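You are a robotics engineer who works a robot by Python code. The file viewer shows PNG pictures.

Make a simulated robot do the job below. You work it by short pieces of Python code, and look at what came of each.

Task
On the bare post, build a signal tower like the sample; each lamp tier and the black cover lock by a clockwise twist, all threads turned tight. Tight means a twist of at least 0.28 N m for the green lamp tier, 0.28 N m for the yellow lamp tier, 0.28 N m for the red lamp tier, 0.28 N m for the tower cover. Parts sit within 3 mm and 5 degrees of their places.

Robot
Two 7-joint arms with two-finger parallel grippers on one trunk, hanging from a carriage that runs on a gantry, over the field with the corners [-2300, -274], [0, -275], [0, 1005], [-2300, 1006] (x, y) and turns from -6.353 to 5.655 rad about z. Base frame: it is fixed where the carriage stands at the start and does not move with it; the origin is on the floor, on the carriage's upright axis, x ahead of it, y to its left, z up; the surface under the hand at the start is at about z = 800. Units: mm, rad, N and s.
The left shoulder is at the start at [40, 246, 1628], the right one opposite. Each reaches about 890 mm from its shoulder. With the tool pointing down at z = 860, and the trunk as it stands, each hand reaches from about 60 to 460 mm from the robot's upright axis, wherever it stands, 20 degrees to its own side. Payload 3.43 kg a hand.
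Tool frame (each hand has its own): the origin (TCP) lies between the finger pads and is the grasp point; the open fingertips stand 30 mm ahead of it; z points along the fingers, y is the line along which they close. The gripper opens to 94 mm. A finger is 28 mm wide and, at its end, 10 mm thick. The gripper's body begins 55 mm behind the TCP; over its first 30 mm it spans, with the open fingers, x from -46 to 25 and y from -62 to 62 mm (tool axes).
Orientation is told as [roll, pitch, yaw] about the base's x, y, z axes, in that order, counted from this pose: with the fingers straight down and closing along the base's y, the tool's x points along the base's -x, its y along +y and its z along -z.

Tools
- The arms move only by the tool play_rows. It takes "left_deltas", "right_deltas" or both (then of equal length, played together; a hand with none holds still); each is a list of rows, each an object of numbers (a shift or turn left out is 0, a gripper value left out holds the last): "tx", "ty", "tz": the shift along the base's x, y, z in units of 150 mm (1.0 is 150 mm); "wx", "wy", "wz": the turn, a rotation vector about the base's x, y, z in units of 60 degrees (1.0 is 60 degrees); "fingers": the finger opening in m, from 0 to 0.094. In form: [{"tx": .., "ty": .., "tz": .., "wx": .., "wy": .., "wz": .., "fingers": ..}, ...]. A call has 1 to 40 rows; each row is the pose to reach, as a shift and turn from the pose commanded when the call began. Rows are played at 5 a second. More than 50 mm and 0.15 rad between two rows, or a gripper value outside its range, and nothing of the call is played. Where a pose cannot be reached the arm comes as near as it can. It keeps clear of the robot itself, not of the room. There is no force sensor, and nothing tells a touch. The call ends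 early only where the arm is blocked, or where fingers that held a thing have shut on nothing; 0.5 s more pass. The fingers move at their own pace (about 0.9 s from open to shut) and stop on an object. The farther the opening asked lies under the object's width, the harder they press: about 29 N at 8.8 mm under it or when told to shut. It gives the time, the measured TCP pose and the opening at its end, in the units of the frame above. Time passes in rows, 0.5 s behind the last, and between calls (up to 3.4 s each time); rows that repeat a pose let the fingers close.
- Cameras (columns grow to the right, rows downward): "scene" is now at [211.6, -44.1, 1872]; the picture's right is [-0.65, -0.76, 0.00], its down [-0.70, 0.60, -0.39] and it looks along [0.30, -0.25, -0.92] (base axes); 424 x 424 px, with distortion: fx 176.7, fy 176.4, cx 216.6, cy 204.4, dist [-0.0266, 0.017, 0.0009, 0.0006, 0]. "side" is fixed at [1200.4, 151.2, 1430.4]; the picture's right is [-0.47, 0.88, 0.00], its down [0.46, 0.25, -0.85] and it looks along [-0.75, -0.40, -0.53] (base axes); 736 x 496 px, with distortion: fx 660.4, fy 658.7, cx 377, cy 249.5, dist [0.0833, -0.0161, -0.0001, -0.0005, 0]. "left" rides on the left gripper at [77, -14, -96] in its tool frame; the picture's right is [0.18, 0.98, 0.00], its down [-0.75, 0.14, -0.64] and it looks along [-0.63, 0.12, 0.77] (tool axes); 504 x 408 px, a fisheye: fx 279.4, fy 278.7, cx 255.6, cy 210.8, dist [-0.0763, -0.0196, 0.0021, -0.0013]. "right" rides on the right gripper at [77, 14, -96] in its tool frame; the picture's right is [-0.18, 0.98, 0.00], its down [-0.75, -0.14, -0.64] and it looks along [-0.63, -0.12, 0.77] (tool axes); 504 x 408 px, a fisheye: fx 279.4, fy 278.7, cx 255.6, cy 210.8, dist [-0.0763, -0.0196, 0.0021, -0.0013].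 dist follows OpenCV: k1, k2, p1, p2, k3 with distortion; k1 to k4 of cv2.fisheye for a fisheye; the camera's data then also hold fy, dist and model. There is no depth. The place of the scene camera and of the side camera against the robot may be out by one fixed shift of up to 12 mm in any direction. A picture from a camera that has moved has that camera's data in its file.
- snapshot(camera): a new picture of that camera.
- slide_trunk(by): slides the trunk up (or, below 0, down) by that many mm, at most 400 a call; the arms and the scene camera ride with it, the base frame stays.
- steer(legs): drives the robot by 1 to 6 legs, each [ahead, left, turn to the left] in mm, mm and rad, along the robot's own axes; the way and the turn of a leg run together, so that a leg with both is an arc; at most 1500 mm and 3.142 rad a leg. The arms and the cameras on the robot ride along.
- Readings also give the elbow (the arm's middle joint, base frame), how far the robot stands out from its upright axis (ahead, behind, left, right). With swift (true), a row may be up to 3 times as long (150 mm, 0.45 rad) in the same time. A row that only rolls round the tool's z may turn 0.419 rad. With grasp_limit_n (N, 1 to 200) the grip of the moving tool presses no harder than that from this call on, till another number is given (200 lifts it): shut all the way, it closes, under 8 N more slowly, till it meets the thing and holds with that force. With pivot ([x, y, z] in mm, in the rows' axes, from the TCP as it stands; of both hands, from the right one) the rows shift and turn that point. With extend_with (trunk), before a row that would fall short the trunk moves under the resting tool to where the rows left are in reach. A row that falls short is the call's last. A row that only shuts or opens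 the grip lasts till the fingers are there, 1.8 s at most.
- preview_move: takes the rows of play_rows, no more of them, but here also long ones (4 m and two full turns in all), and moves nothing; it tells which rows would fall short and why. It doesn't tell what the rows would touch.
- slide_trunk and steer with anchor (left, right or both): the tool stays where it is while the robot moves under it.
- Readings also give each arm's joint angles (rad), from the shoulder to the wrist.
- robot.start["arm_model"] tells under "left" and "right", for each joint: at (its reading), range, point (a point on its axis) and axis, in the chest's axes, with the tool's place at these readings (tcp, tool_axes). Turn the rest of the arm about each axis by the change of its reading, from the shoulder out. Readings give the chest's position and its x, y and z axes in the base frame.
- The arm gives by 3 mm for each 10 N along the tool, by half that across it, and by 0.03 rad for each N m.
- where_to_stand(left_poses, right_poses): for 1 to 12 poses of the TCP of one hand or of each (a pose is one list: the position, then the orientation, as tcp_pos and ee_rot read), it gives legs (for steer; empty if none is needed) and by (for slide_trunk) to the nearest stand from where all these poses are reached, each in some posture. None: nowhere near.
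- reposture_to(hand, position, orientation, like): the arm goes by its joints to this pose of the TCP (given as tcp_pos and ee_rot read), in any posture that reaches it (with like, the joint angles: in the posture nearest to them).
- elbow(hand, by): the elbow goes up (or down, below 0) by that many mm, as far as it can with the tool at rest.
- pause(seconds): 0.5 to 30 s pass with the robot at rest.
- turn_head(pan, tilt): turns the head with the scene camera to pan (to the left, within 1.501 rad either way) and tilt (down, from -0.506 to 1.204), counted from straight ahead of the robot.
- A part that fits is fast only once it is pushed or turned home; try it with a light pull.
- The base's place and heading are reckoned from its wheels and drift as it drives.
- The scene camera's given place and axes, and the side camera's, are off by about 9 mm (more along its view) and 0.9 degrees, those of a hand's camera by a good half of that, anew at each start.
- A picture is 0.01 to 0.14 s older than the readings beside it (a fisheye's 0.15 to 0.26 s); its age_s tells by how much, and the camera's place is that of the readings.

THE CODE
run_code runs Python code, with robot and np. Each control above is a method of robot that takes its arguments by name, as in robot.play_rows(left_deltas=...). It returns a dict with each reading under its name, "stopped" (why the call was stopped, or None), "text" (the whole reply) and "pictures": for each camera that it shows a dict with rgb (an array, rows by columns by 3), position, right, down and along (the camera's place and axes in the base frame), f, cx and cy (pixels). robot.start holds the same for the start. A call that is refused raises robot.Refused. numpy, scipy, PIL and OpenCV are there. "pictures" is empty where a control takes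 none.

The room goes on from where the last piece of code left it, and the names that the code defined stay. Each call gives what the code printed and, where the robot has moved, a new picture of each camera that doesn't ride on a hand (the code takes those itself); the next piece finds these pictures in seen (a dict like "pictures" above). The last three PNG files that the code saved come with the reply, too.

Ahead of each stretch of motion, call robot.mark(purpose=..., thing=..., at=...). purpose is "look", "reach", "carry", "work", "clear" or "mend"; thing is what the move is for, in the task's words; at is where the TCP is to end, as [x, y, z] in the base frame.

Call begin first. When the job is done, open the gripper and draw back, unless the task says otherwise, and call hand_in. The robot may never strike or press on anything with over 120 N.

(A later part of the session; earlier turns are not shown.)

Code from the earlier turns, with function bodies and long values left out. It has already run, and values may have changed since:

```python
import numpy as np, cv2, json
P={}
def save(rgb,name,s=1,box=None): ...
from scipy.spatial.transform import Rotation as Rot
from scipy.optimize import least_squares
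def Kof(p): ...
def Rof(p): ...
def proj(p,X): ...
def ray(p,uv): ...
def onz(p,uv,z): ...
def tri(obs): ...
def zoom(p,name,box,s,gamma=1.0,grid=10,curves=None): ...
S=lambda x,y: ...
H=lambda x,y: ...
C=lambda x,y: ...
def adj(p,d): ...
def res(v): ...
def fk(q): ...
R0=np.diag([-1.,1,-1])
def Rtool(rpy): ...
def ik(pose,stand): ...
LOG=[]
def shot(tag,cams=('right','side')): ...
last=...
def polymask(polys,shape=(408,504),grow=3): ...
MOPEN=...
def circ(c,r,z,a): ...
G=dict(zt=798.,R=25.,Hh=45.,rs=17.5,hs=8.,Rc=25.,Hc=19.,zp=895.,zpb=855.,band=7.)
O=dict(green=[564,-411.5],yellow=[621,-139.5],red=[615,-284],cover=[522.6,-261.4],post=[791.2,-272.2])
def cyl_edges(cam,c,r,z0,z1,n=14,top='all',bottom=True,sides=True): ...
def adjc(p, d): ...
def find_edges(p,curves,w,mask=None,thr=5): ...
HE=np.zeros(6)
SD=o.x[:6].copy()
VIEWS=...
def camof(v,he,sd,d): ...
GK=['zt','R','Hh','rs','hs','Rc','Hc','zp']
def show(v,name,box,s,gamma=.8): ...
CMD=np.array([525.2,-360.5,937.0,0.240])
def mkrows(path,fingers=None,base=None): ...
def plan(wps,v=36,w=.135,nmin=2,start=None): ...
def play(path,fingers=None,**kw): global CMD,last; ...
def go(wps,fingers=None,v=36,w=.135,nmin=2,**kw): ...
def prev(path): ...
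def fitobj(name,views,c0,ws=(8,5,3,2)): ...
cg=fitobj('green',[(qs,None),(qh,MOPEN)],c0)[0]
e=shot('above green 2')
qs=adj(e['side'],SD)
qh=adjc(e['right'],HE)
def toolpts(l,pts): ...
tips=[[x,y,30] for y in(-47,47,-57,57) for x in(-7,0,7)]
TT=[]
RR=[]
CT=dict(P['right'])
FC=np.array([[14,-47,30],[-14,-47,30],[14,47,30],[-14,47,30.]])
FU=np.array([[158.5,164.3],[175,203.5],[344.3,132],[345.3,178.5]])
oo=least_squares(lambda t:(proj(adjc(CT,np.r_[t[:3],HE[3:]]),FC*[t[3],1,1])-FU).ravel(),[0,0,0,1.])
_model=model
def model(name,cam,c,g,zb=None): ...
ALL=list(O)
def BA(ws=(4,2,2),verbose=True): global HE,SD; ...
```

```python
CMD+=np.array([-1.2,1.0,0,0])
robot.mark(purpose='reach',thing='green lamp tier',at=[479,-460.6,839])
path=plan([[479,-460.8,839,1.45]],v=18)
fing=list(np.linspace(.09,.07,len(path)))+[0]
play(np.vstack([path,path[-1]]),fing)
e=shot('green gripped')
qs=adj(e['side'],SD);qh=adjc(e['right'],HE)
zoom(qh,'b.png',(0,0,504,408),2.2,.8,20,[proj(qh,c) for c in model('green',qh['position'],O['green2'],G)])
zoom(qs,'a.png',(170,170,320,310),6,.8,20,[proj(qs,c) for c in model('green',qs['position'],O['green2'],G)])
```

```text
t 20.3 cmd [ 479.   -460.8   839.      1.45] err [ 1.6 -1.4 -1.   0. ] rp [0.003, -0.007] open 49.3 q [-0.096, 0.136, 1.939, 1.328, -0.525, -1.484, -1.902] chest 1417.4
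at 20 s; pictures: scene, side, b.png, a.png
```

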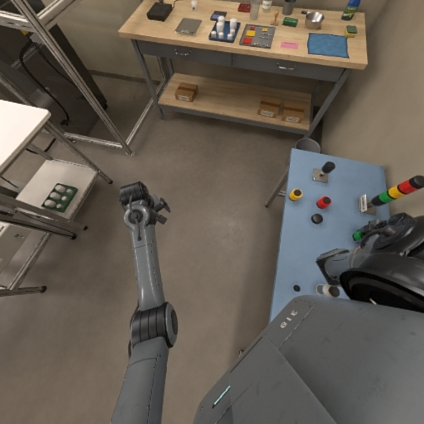

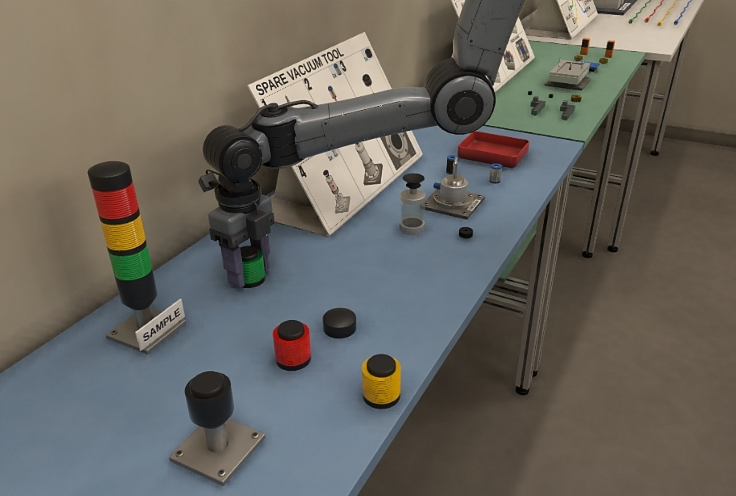

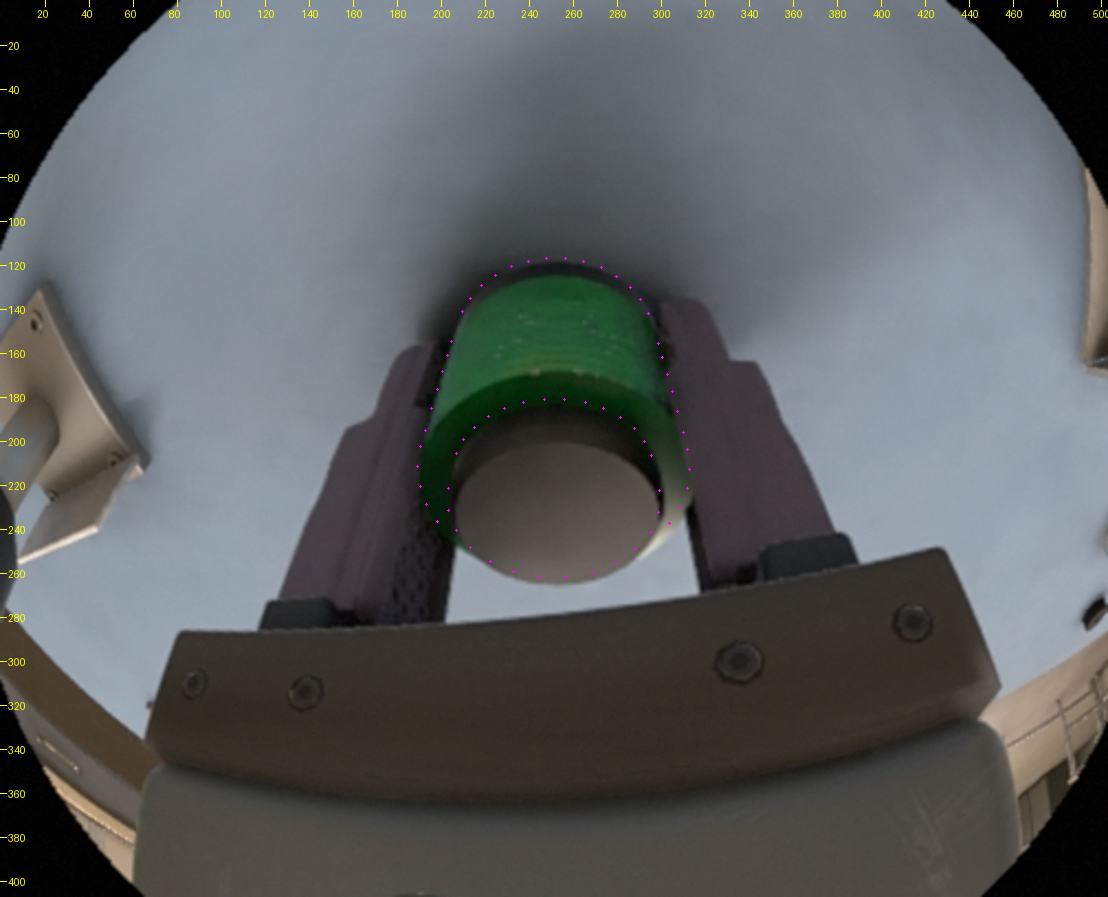

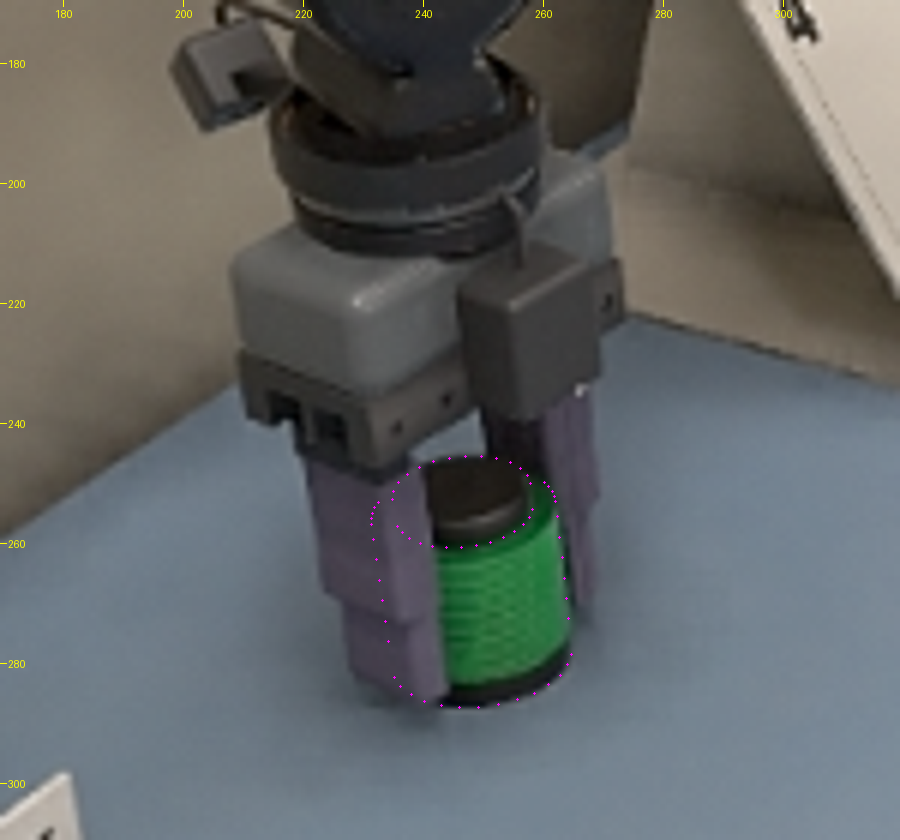

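```python
def toolcam(p):
    q=adjc(CT,HE);q['rgb']=p['rgb'];q['position']=R0@q['position']
    for k in('right','down','along'):q[k]=R0@q[k]
    return q
def heldmodel(cam,x,cover=False):
    c=x[:2];z=x[2]
    if cover: cs=cyl_edges(cam,c,G['Rc'],z,z+G['Hc'],top='far',sides=False)
    else: cs=cyl_edges(cam,c,G['R'],z,z+G['Hh'],top='ends')+cyl_edges(cam,c,G['rs'],z+G['Hh'],z+G['Hh']+G['hs'],top='far',sides=False)
    return cs
def fitheld(q,x0,cover=False,ws=(6,4,2,2),mask=None):
    x=np.array(x0,float)
    for w in ws:
        E,N,ok=find_edges(q,heldmodel(q['position'],x,cover),w,mask,thr=3)
        oo=least_squares(lambda x:((proj(q,np.vstack(heldmodel(q['position'],x,cover)))-E)*N).sum(1)[ok],x,loss='cauchy',f_scale=.5);x=oo.x
    return x,np.median(np.abs(oo.fun)),ok.sum()
print('held',fitheld(toolcam(e['right']),[0,0,-38.5]))
robot.mark(purpose='carry',thing='green lamp tier',at=[789,-272,939])
go([[481,-455,882,1.47],[545,-355,945,1.75],[670,-290,963,2.1],[788.5,-271.5,958,2.4]])
e=shot('green over post')
qs=adj(e['side'],SD);qh=adjc(e['right'],HE)
print('held',fitheld(toolcam(e['right']),[0,0,-38.5]))
zoom(qh,'b.png',(120,40,400,290),4,.6,20,[proj(qh,c) for c in cyl_edges(qh['position'],O['post'],G['R'],860,G['zp'])])
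zoom(qs,'a.png',(140,290,280,440),7,.6,20,[proj(qs,c) for c in model('post',qs['position'],O['post'],G)])
```

```text
held (array([ -0.602,   0.115, -36.906]), np.float64(0.26907322093422126), np.int64(55))
t 23.6 cmd [ 788.5 -271.5  958.     2.4] err [ 0.6 -2.1 -0.4  0. ] rp [0.001, -0.005] open 49.3 q [0.22, 0.686, 1.225, 0.843, -0.67, -1.56, -2.073] chest 1417.4
held (array([ -0.781,   0.216, -36.692]), np.float64(0.26037537059170834), np.int64(55))
at 24 s; pictures: scene, side, b.png, a.png
```

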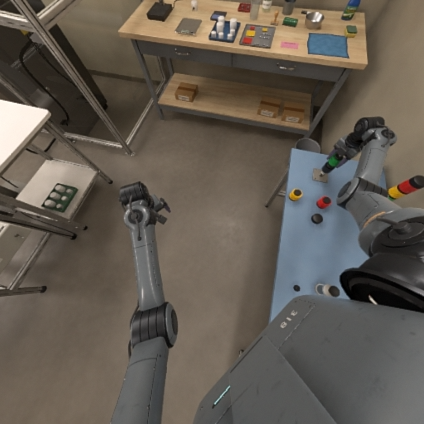

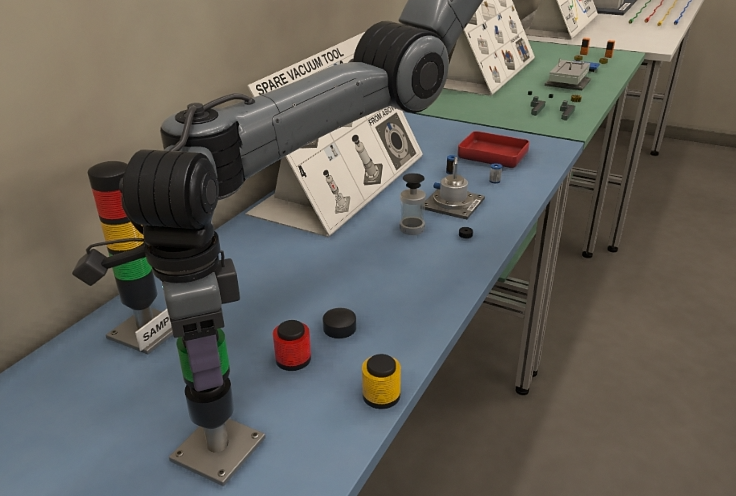

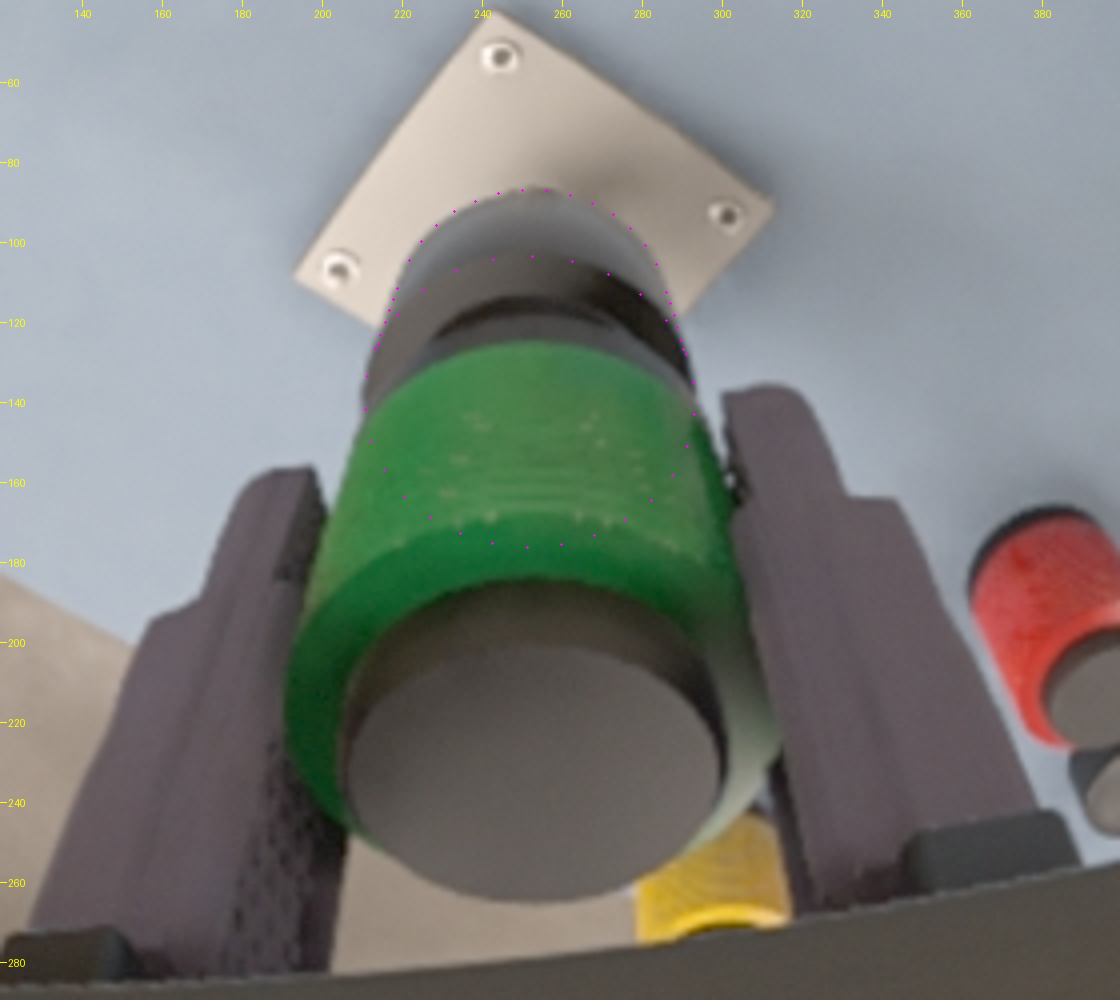

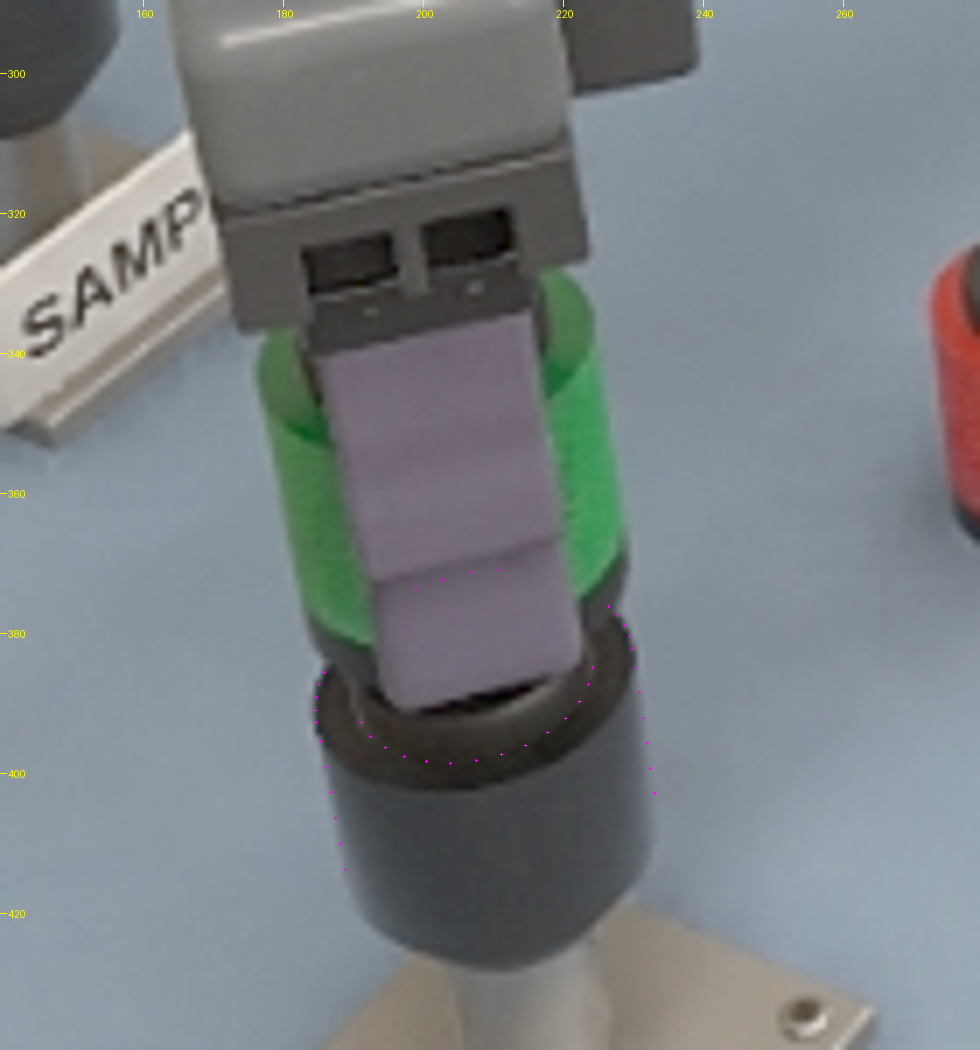

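```python
def lateral(q,c,z0,z1,R=24.7,ws=(4,2),n=12,thr=3):
    d=np.array(c)-q['position'][:2];d/=np.linalg.norm(d);t=np.array([d[1],-d[0]]);x=np.array([0.,R])
    def mdl(x):
        cc=np.array(c)+x[0]*t;dd=q['position'][:2]-cc;a0=np.arctan2(dd[1],dd[0]);al=np.arccos(x[1]/np.hypot(*dd))
        return [np.array([circ(cc,x[1],z,np.array([a0+s*al]))[0] for z in np.linspace(z0,z1,n)]) for s in(1,-1)]
    for w in ws:
        E,N,ok=find_edges(q,mdl(x),w,None,thr)
        oo=least_squares(lambda x:((proj(q,np.vstack(mdl(x)))-E)*N).sum(1)[ok],x,loss='cauchy',f_scale=.4);x=oo.x
    return x[0],x[1],t,int(ok.sum())
def avgshot(tag,n=4):
    e=shot(tag)
    for c in('right','side'):
        e[c]=dict(e[c]);e[c]['rgb']=np.mean([np.asarray(e[c]['rgb'],float)]+[np.asarray(robot.snapshot(camera=c)['pictures'][c]['rgb'],float) for _ in range(n-1)],0)
    return e
def align(e,ztop,h,cover=False):
    qs=adj(e['side'],SD);qh=adjc(e['right'],HE);pc=O['post']
    zb=CMD[2]-h;Hh=G['Hc'] if cover else G['Hh']
    a=lateral(qs,pc,zb+3,zb+Hh-3);b=lateral(qs,pc,ztop-33,ztop-3)
    xh=fitheld(qh,[*CMD[:2],zb],cover);d=lateral(qh,pc,ztop-36,ztop-3)
    print('side held',a,'\nside base',b,'\nhand held',xh,'\nhand base',d)
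    off=np.linalg.solve(np.array([a[2],d[2]]),[a[0]-b[0],(xh[0][:2]-pc)@d[2]-d[0]])
    print('held - base',off,' hand only',xh[0][:2]-pc);return off
e=avgshot('green over post');off=align(e,900,37.5)
```

```text
side held (np.float64(1.4618848663133974), np.float64(24.701991074533435), array([-0.729,  0.684]), 24) 
side base (np.float64(-0.31220903407050443), np.float64(24.311892061135286), array([-0.729,  0.684]), 24) 
hand held (array([ 787.839, -271.692,  922.137]), np.float64(0.34985883729764494), np.int64(55)) 
hand base (np.float64(0.16138792367887372), np.float64(24.971547381147566), array([0.815, 0.58 ]), 24)
held - base [-1.736  0.742]  hand only [-1.126  0.162]
at 24 s; pictures: none, as the robot has not moved
```

```python
robot.mark(purpose='carry',thing='green lamp tier',at=[790,-272,940])
play(np.array([[789.6,-271.9,955,2.4],[790,-272,951,2.4],[790,-272,947.5,2.4],[790,-272,944.5,2.4],[790,-272,942,2.4],[790,-272,940,2.4]]))
e=avgshot('green set');off=align(e,897,37.5)
def pics(e,dz=0):
    qs=adj(e['side'],SD);qh=adjc(e['right'],HE)
    zoom(qh,'b.png',(120,30,400,290),3.2,.6,20)
    u,v=proj(qs,[*O['post'],CMD[2]-35])[0].round().astype(int)
    zoom(qs,'a.png',(u-65,v-65,u+65,v+65),7,.6,20)
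pics(e);print('held',fitheld(toolcam(e['right']),[0,0,-37]))
```

```text
t 24.9 cmd [ 790.  -272.   940.     2.4] err [ 0.1   -1.1   -0.6   -0.002] rp [0.001, -0.007] open 49.2 q [0.206, 0.707, 1.189, 0.773, -0.641, -1.491, -2.082] chest 1417.4
side held (np.float64(0.27816159609722035), np.float64(24.706314131025213), array([-0.729,  0.684]), 24) 
side base (np.float64(-0.3332942366474894), np.float64(24.253102250825044), array([-0.729,  0.684]), 24) 
hand held (array([ 790.114, -272.544,  902.666]), np.float64(0.2893285385214788), np.int64(55)) 
hand base (np.float64(0.8250939727461594), np.float64(24.943290963912233), array([0.803, 0.596]), 24)
held - base [-0.588  0.267]  hand only [ 1.149 -0.689]
held (array([ -0.751,   0.249, -36.645]), np.float64(0.27711060859849845), np.int64(54))
at 25 s; pictures: scene, side, b.png, a.png
```

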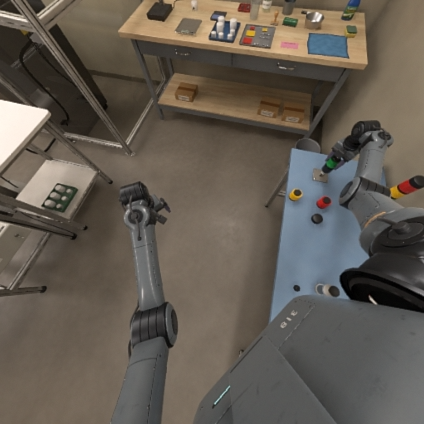

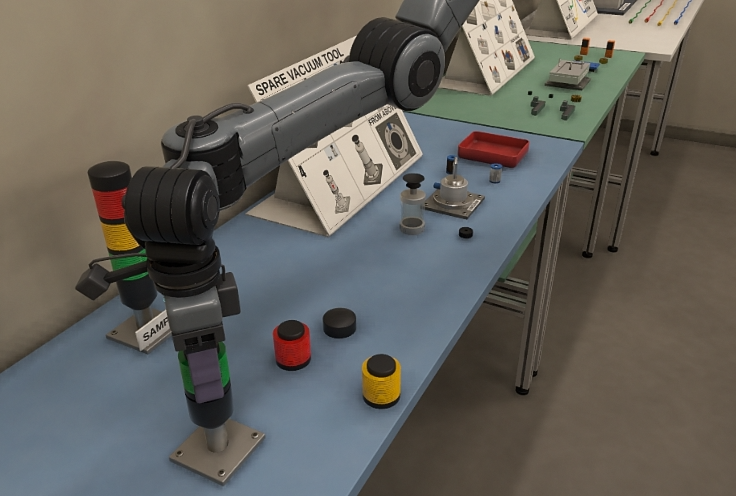

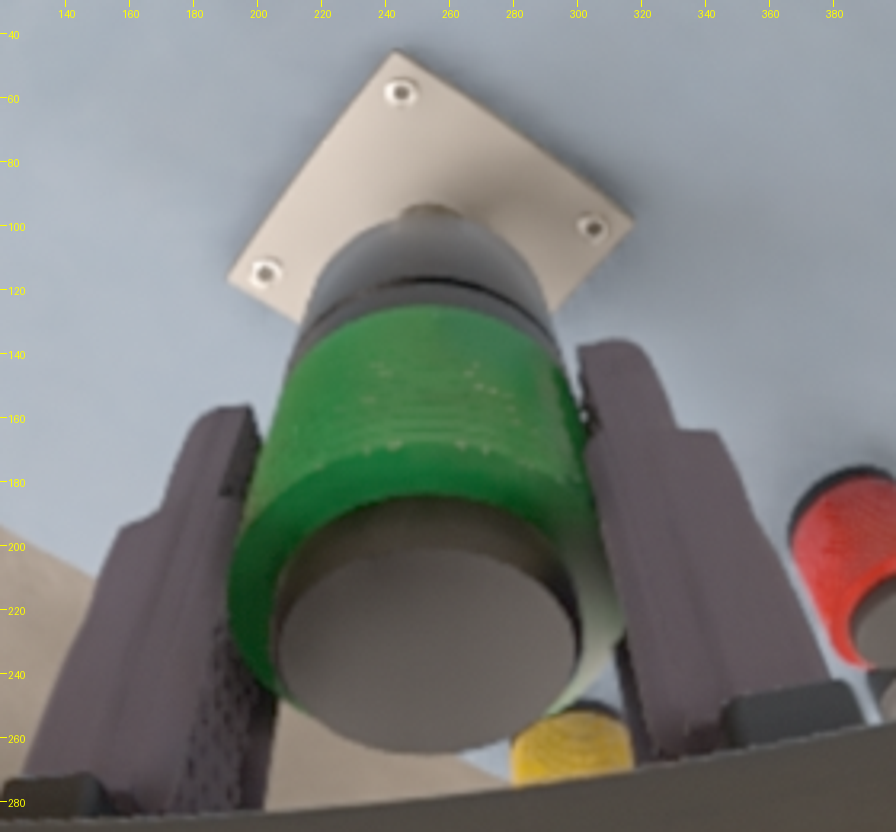

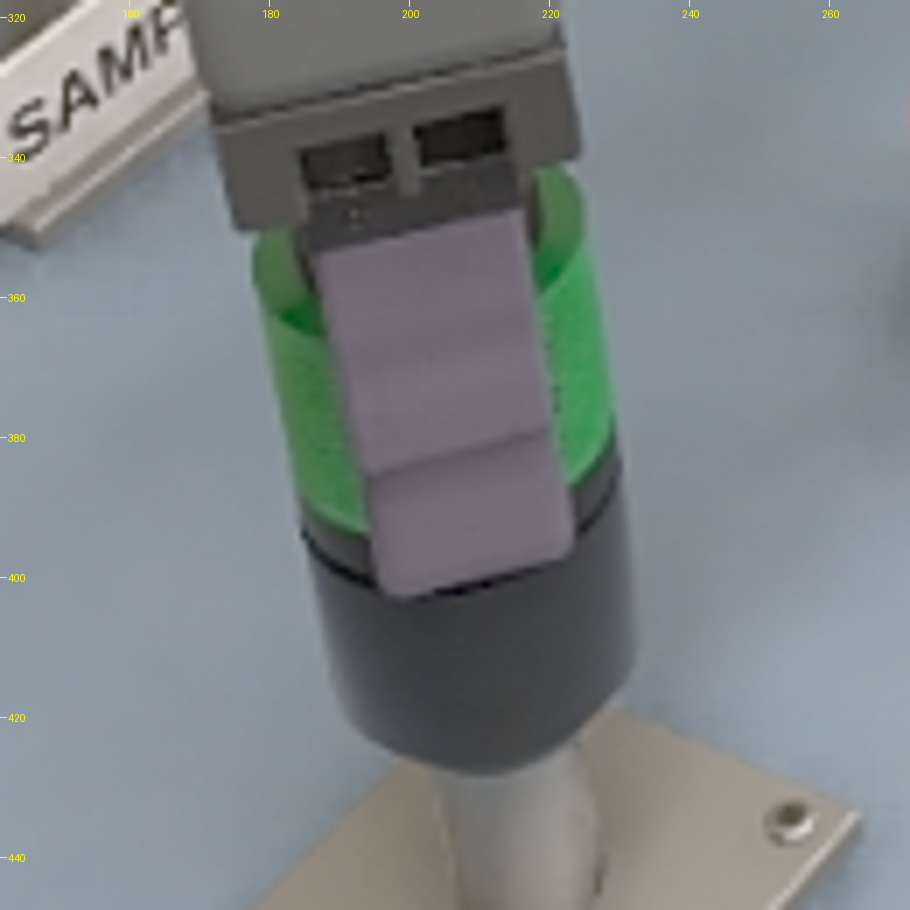

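```python
def R2(a):return np.array([[np.cos(a),-np.sin(a)],[np.sin(a),np.cos(a)]])
def twistpath(start,da,z,o=(-.5,.1),step=.2):
    n=max(1,int(np.ceil(abs(da)/step-1e-6)));c=start[:2]+R2(start[3])@o
    return np.array([[*(c-R2(start[3]+da*u)@o),start[2]+(z-start[2])*u,start[3]+da*u] for u in np.arange(1,n+1)/n])
robot.mark(purpose='work',thing='green lamp tier',at=[790,-272,936])
s0=np.array([790.4,-272.2,937,2.4])
play(np.vstack([s0,twistpath(s0,-.5,936,step=.13)]),grasp_limit_n=18)
e=avgshot('green twist1');pics(e);print('held',fitheld(toolcam(e['right']),[0,0,-37]))
```

```text
t 26.3 cmd [ 790.634 -272.106  936.       1.9  ] err [-0.534 -1.494  4.2   -0.001] rp [0.001, -0.004] open 49.2 q [0.223, 0.661, 1.189, 0.834, -0.424, -1.525, -1.787] chest 1417.4
held (array([ -1.456,   0.394, -36.397]), np.float64(0.38663146260255954), np.int64(54))
at 26 s; pictures: scene, side, b.png, a.png
```

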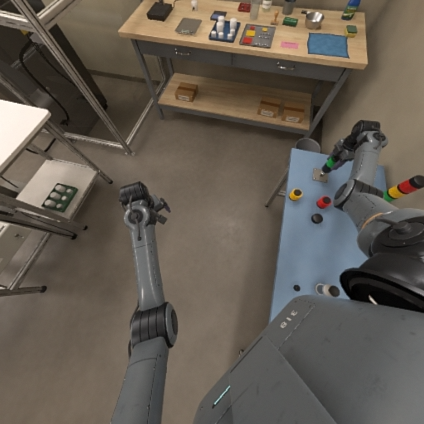

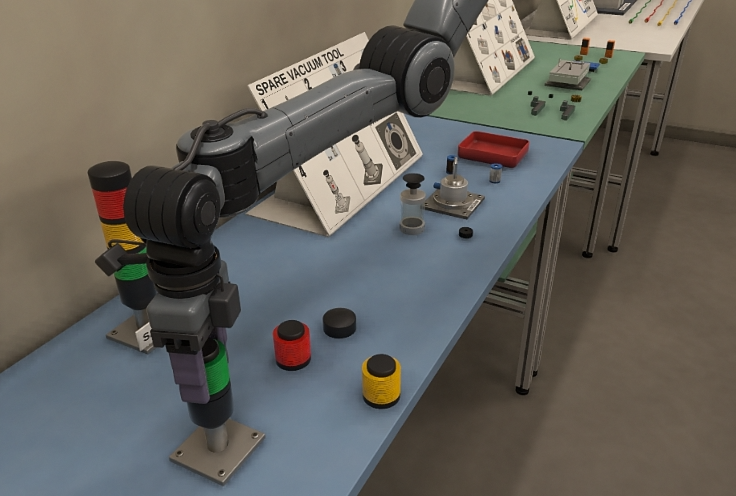

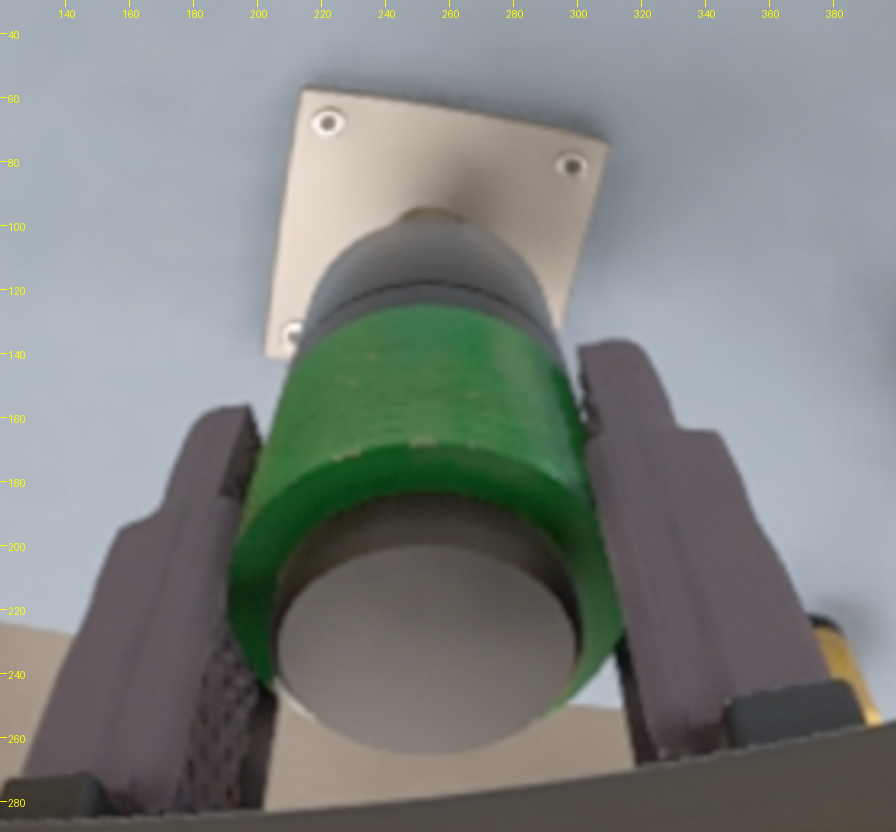

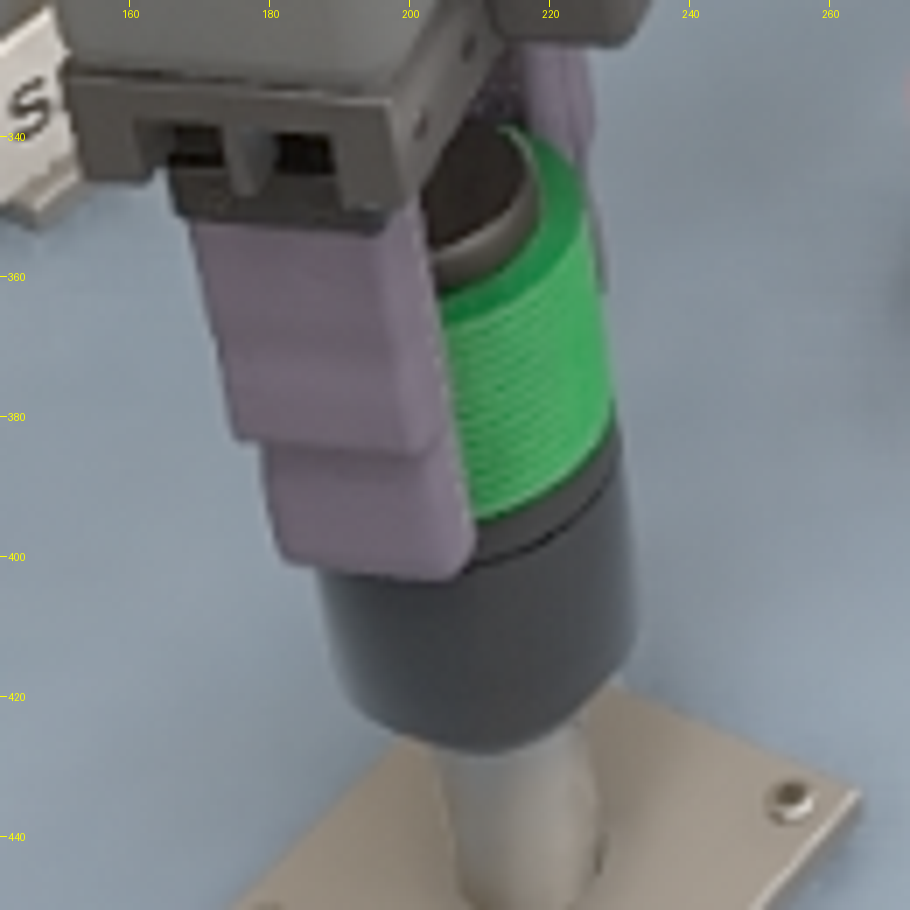

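```python
def lag(e):
    Rc=Rof(e['right']).T@Rof(CT);y2=Rot.from_matrix(Rc@R0).as_euler('xyz')[2]
    l=e['last'];t,R,_=fk(l['right_joint angles']);y3=Rot.from_matrix(np.array(l['chest axes']).T@R@R0).as_euler('xyz')[2]
    return (np.array([l['right_ee_rot'][2],y2,y3])-CMD[3]+np.pi)%(2*np.pi)-np.pi
print('lag before',lag(e));eprev=e
play(twistpath(CMD,-.5,937.3,o=(-.9,.2),step=.13))
e=avgshot('green twist2');pics(e);print('held',fitheld(toolcam(e['right']),[0,0,-37]));print('lag',lag(e))
```

```text
lag before [-0.001 -0.003 -0.001]
t 27.4 cmd [ 791.086 -272.169  937.3      1.4  ] err [-1.986 -1.531  2.3    0.   ] rp [0.004, -0.003] open 49.2 q [0.239, 0.628, 1.171, 0.873, -0.195, -1.541, -1.494] chest 1417.4
held (array([ -1.232,   0.339, -36.595]), np.float64(0.33355528608900736), np.int64(55))
lag [ 0.    -0.001 -0.   ]
at 27 s; pictures: scene, side, b.png, a.png
```

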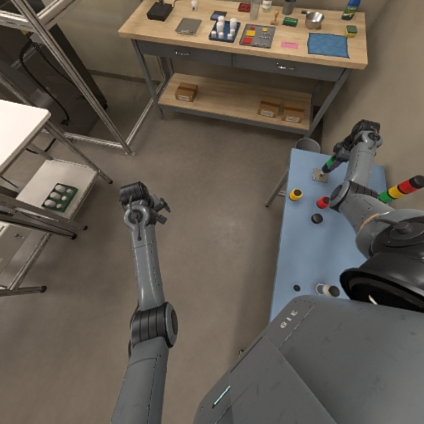

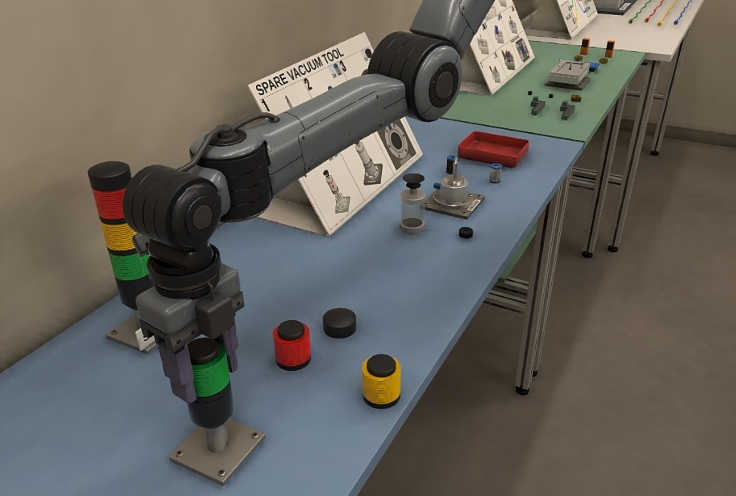

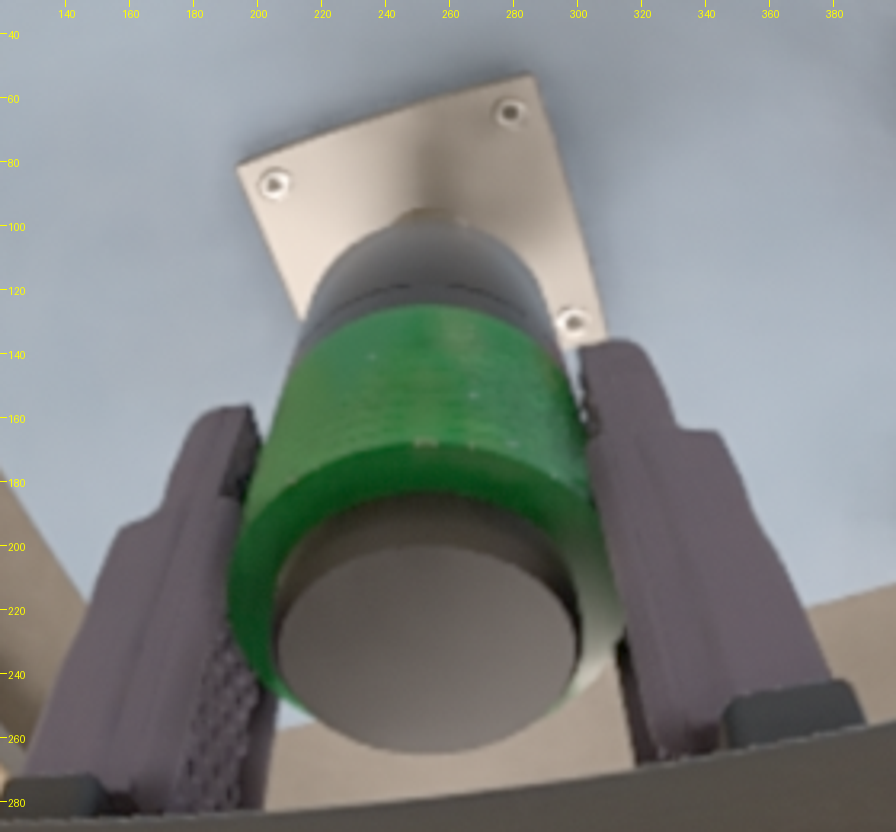

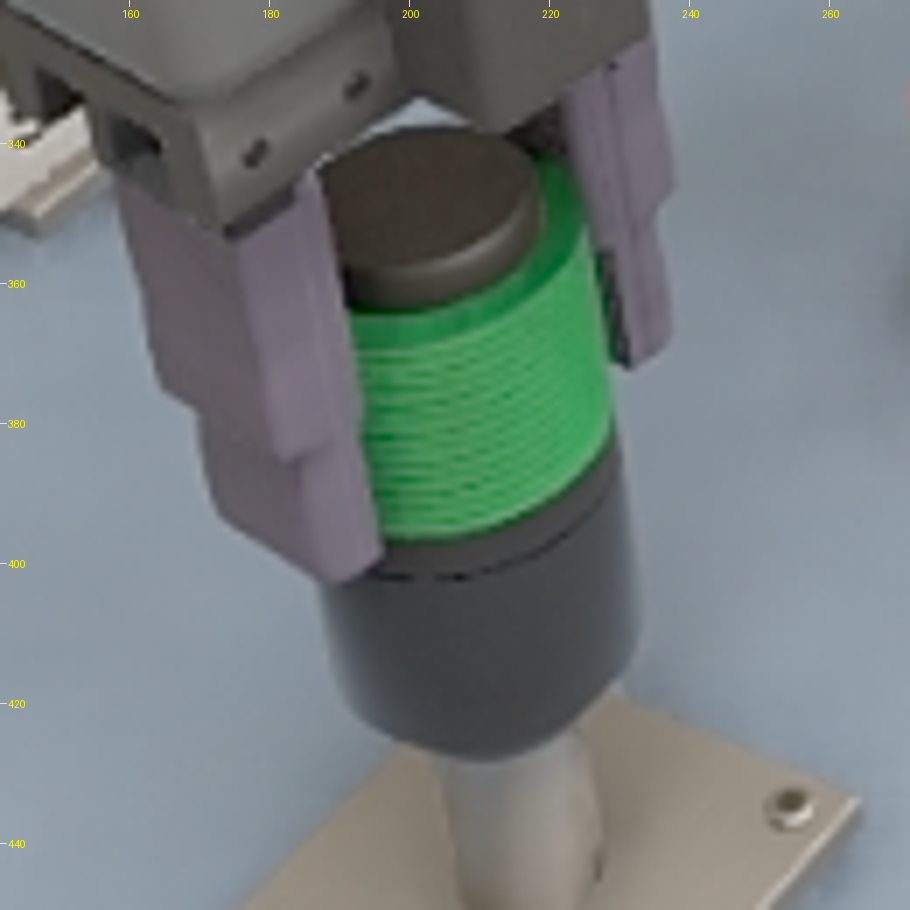

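```python
p_=twistpath(CMD,-.5,937.3,o=(-.9,.2),step=.13);p_[:,:2]+=np.linspace(.25,1,4)[:,None]*[-.7,-.4]
play(p_)
e=avgshot('green twist3');pics(e);print('held',fitheld(toolcam(e['right']),[0,0,-37]));print('lag',lag(e))
```

```text
t 28.5 cmd [ 790.752 -272.842  937.3      0.9  ] err [-0.152 -1.158  1.6    0.009] rp [0.001, 0.0] open 49.2 q [0.26, 0.613, 1.143, 0.883, 0.033, -1.545, -1.208] chest 1417.4
held (array([ -1.071,   0.372, -36.755]), np.float64(0.381123081812928), np.int64(54))
lag [0.009 0.01  0.011]
at 28 s; pictures: scene, side, b.png, a.png
```

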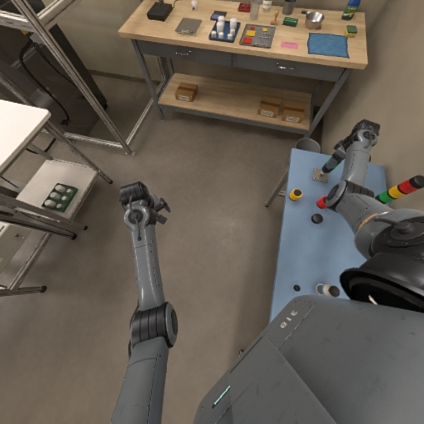

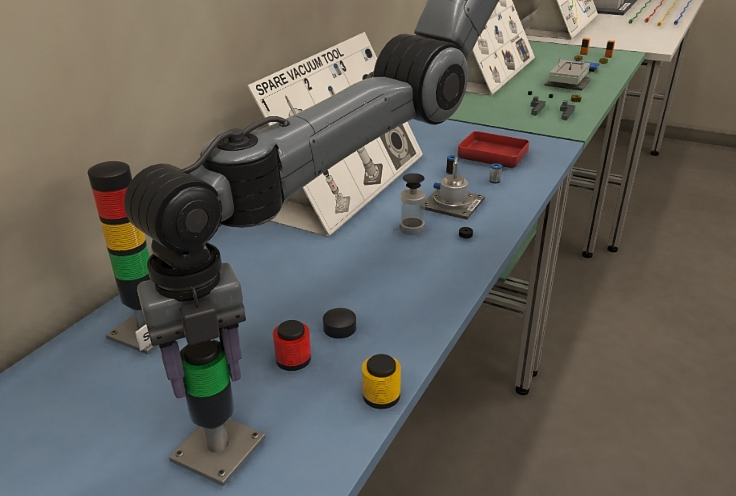

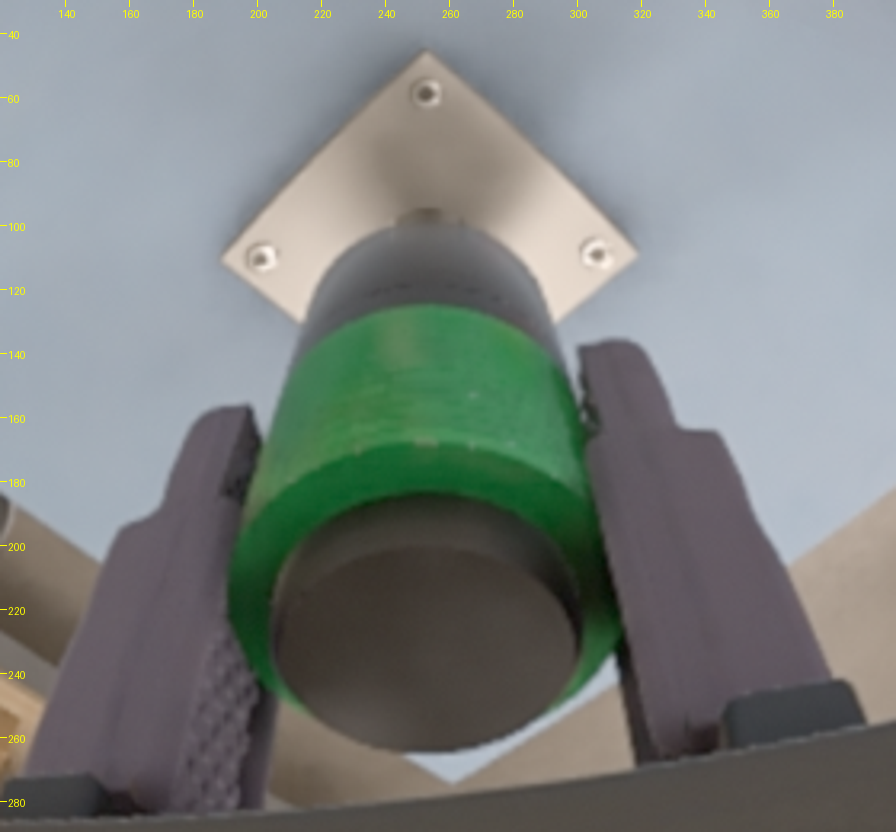

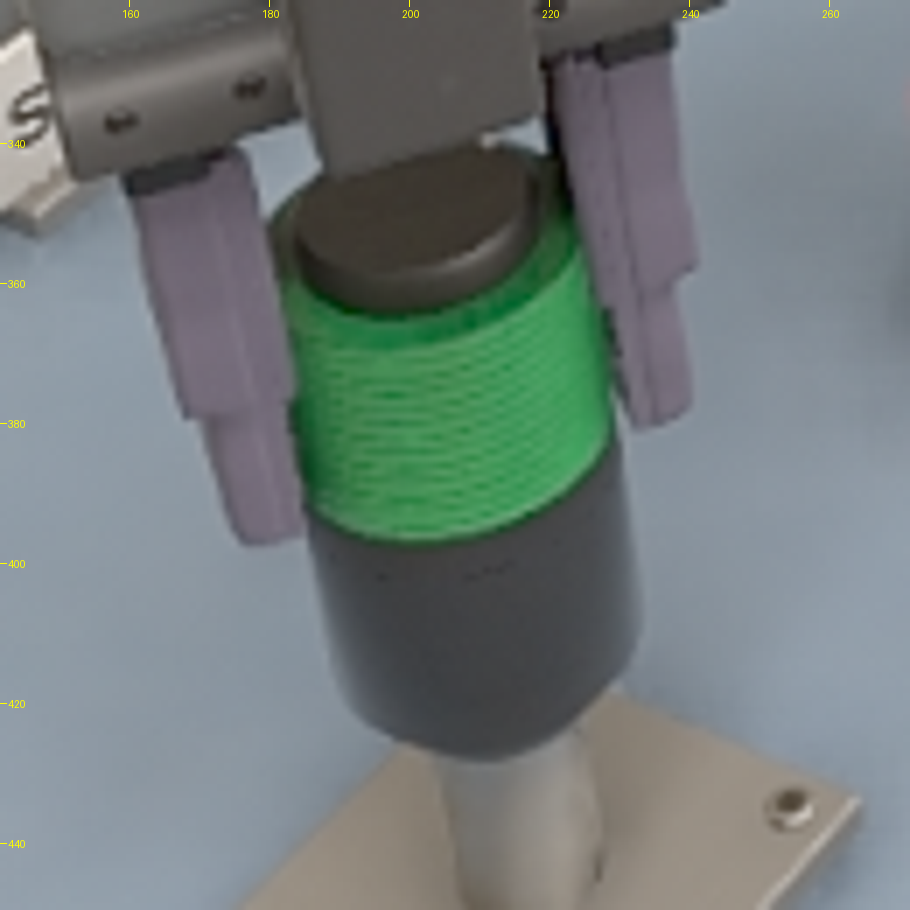

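```python
play(twistpath(CMD,-.15,937.5,o=(-.9,.2),step=.075))
e=avgshot('green twist4');pics(e);print('held',fitheld(toolcam(e['right']),[0,0,-37]));print('lag',lag(e))
```

```text
t 29.1 cmd [ 790.831 -272.955  937.5      0.75 ] err [-0.031 -0.745  1.1    0.025] rp [0.0, -0.003] open 49.4 q [0.267, 0.611, 1.133, 0.881, 0.096, -1.541, -1.127] chest 1417.4
held (array([ -1.204,   0.363, -36.586]), np.float64(0.364561733790695), np.int64(51))
lag [0.025 0.024 0.026]
at 29 s; pictures: scene, side, b.png, a.png
```

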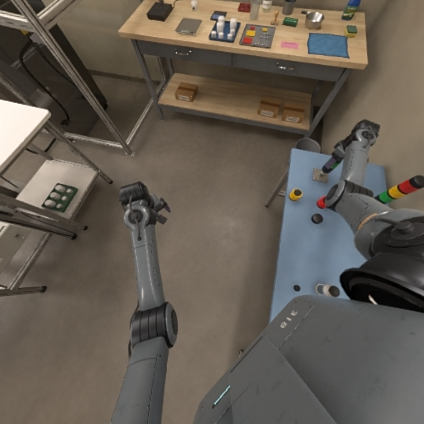

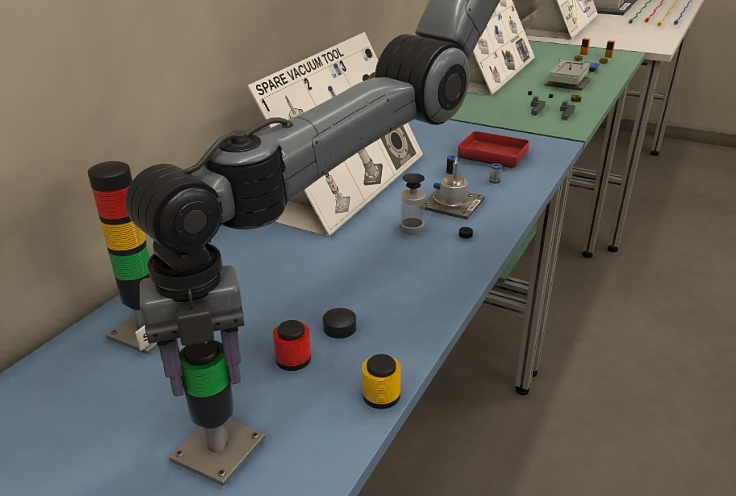

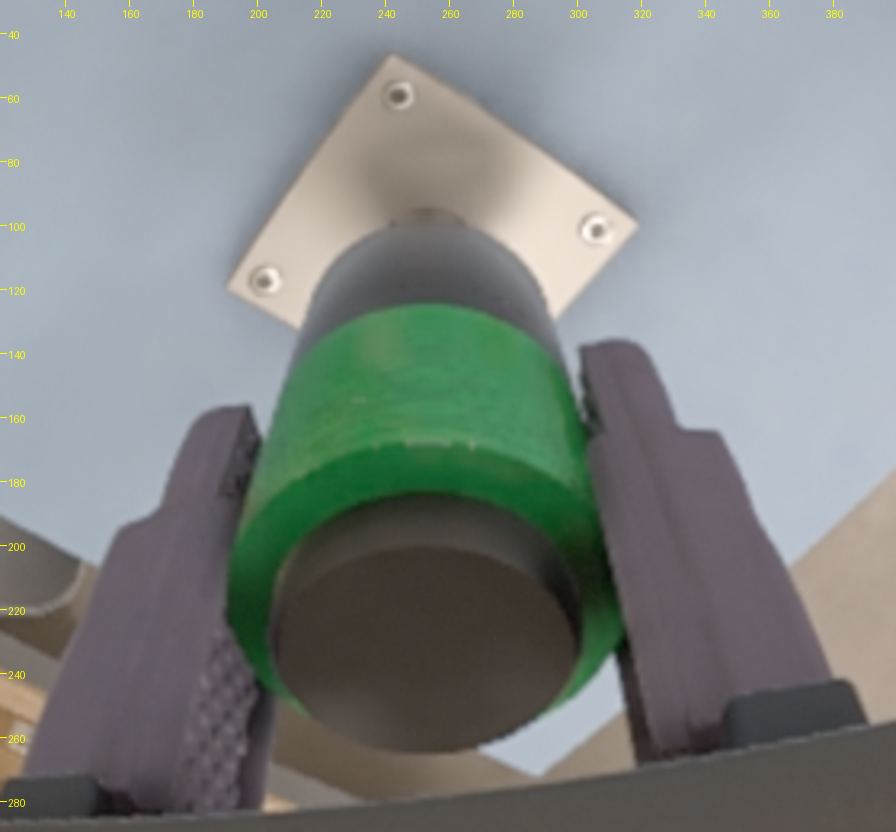

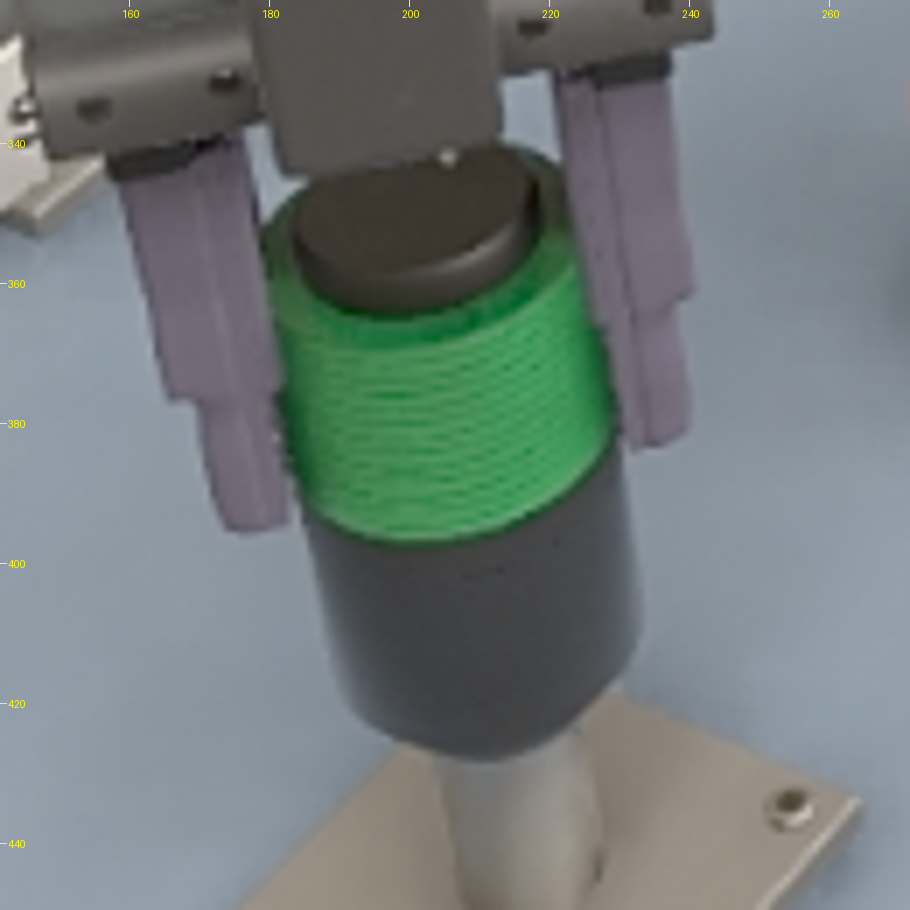

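```python
play(np.array([[790.7,-273.2,942,.76]]))
e=avgshot('green pull');pics(e);print('held',fitheld(toolcam(e['right']),[0,0,-37]));print('lag',lag(e))
qs=adj(e['side'],SD)
for n in ['yellow','red','cover']:print(n,O[n],fitobj(n,[(qs,None)],O[n],(3,2)))
prev([[790,-273,1000,.8],[700,-205,990,1.5],[619.4,-140.4,905,2.2],[619.4,-140.4,839,2.2],[680,-190,980,2.3],[790,-272,1008,2.4]])
```

```text
t 29.7 cmd [ 790.7  -273.2   942.      0.76] err [ 0.1   -0.5   -3.4    0.011] rp [0.003, -0.001] open 49.2 q [0.269, 0.613, 1.133, 0.88, 0.098, -1.543, -1.124] chest 1417.1
held (array([ -1.27 ,   0.263, -36.628]), np.float64(0.31832883005362056), np.int64(52))
lag [0.011 0.01  0.01 ]
yellow [ 619.369 -140.369] (array([ 619.345, -140.496]), np.float64(0.12487029560603616), 64)
red [ 612.816 -284.283] (array([ 612.771, -284.186]), np.float64(0.11491205995384984), 64)
cover [ 522.199 -261.63 ] (array([ 522.269, -261.528]), np.float64(0.10825981821614607), 28)
every row is in reach
at 30 s; pictures: scene, side, b.png, a.png
```

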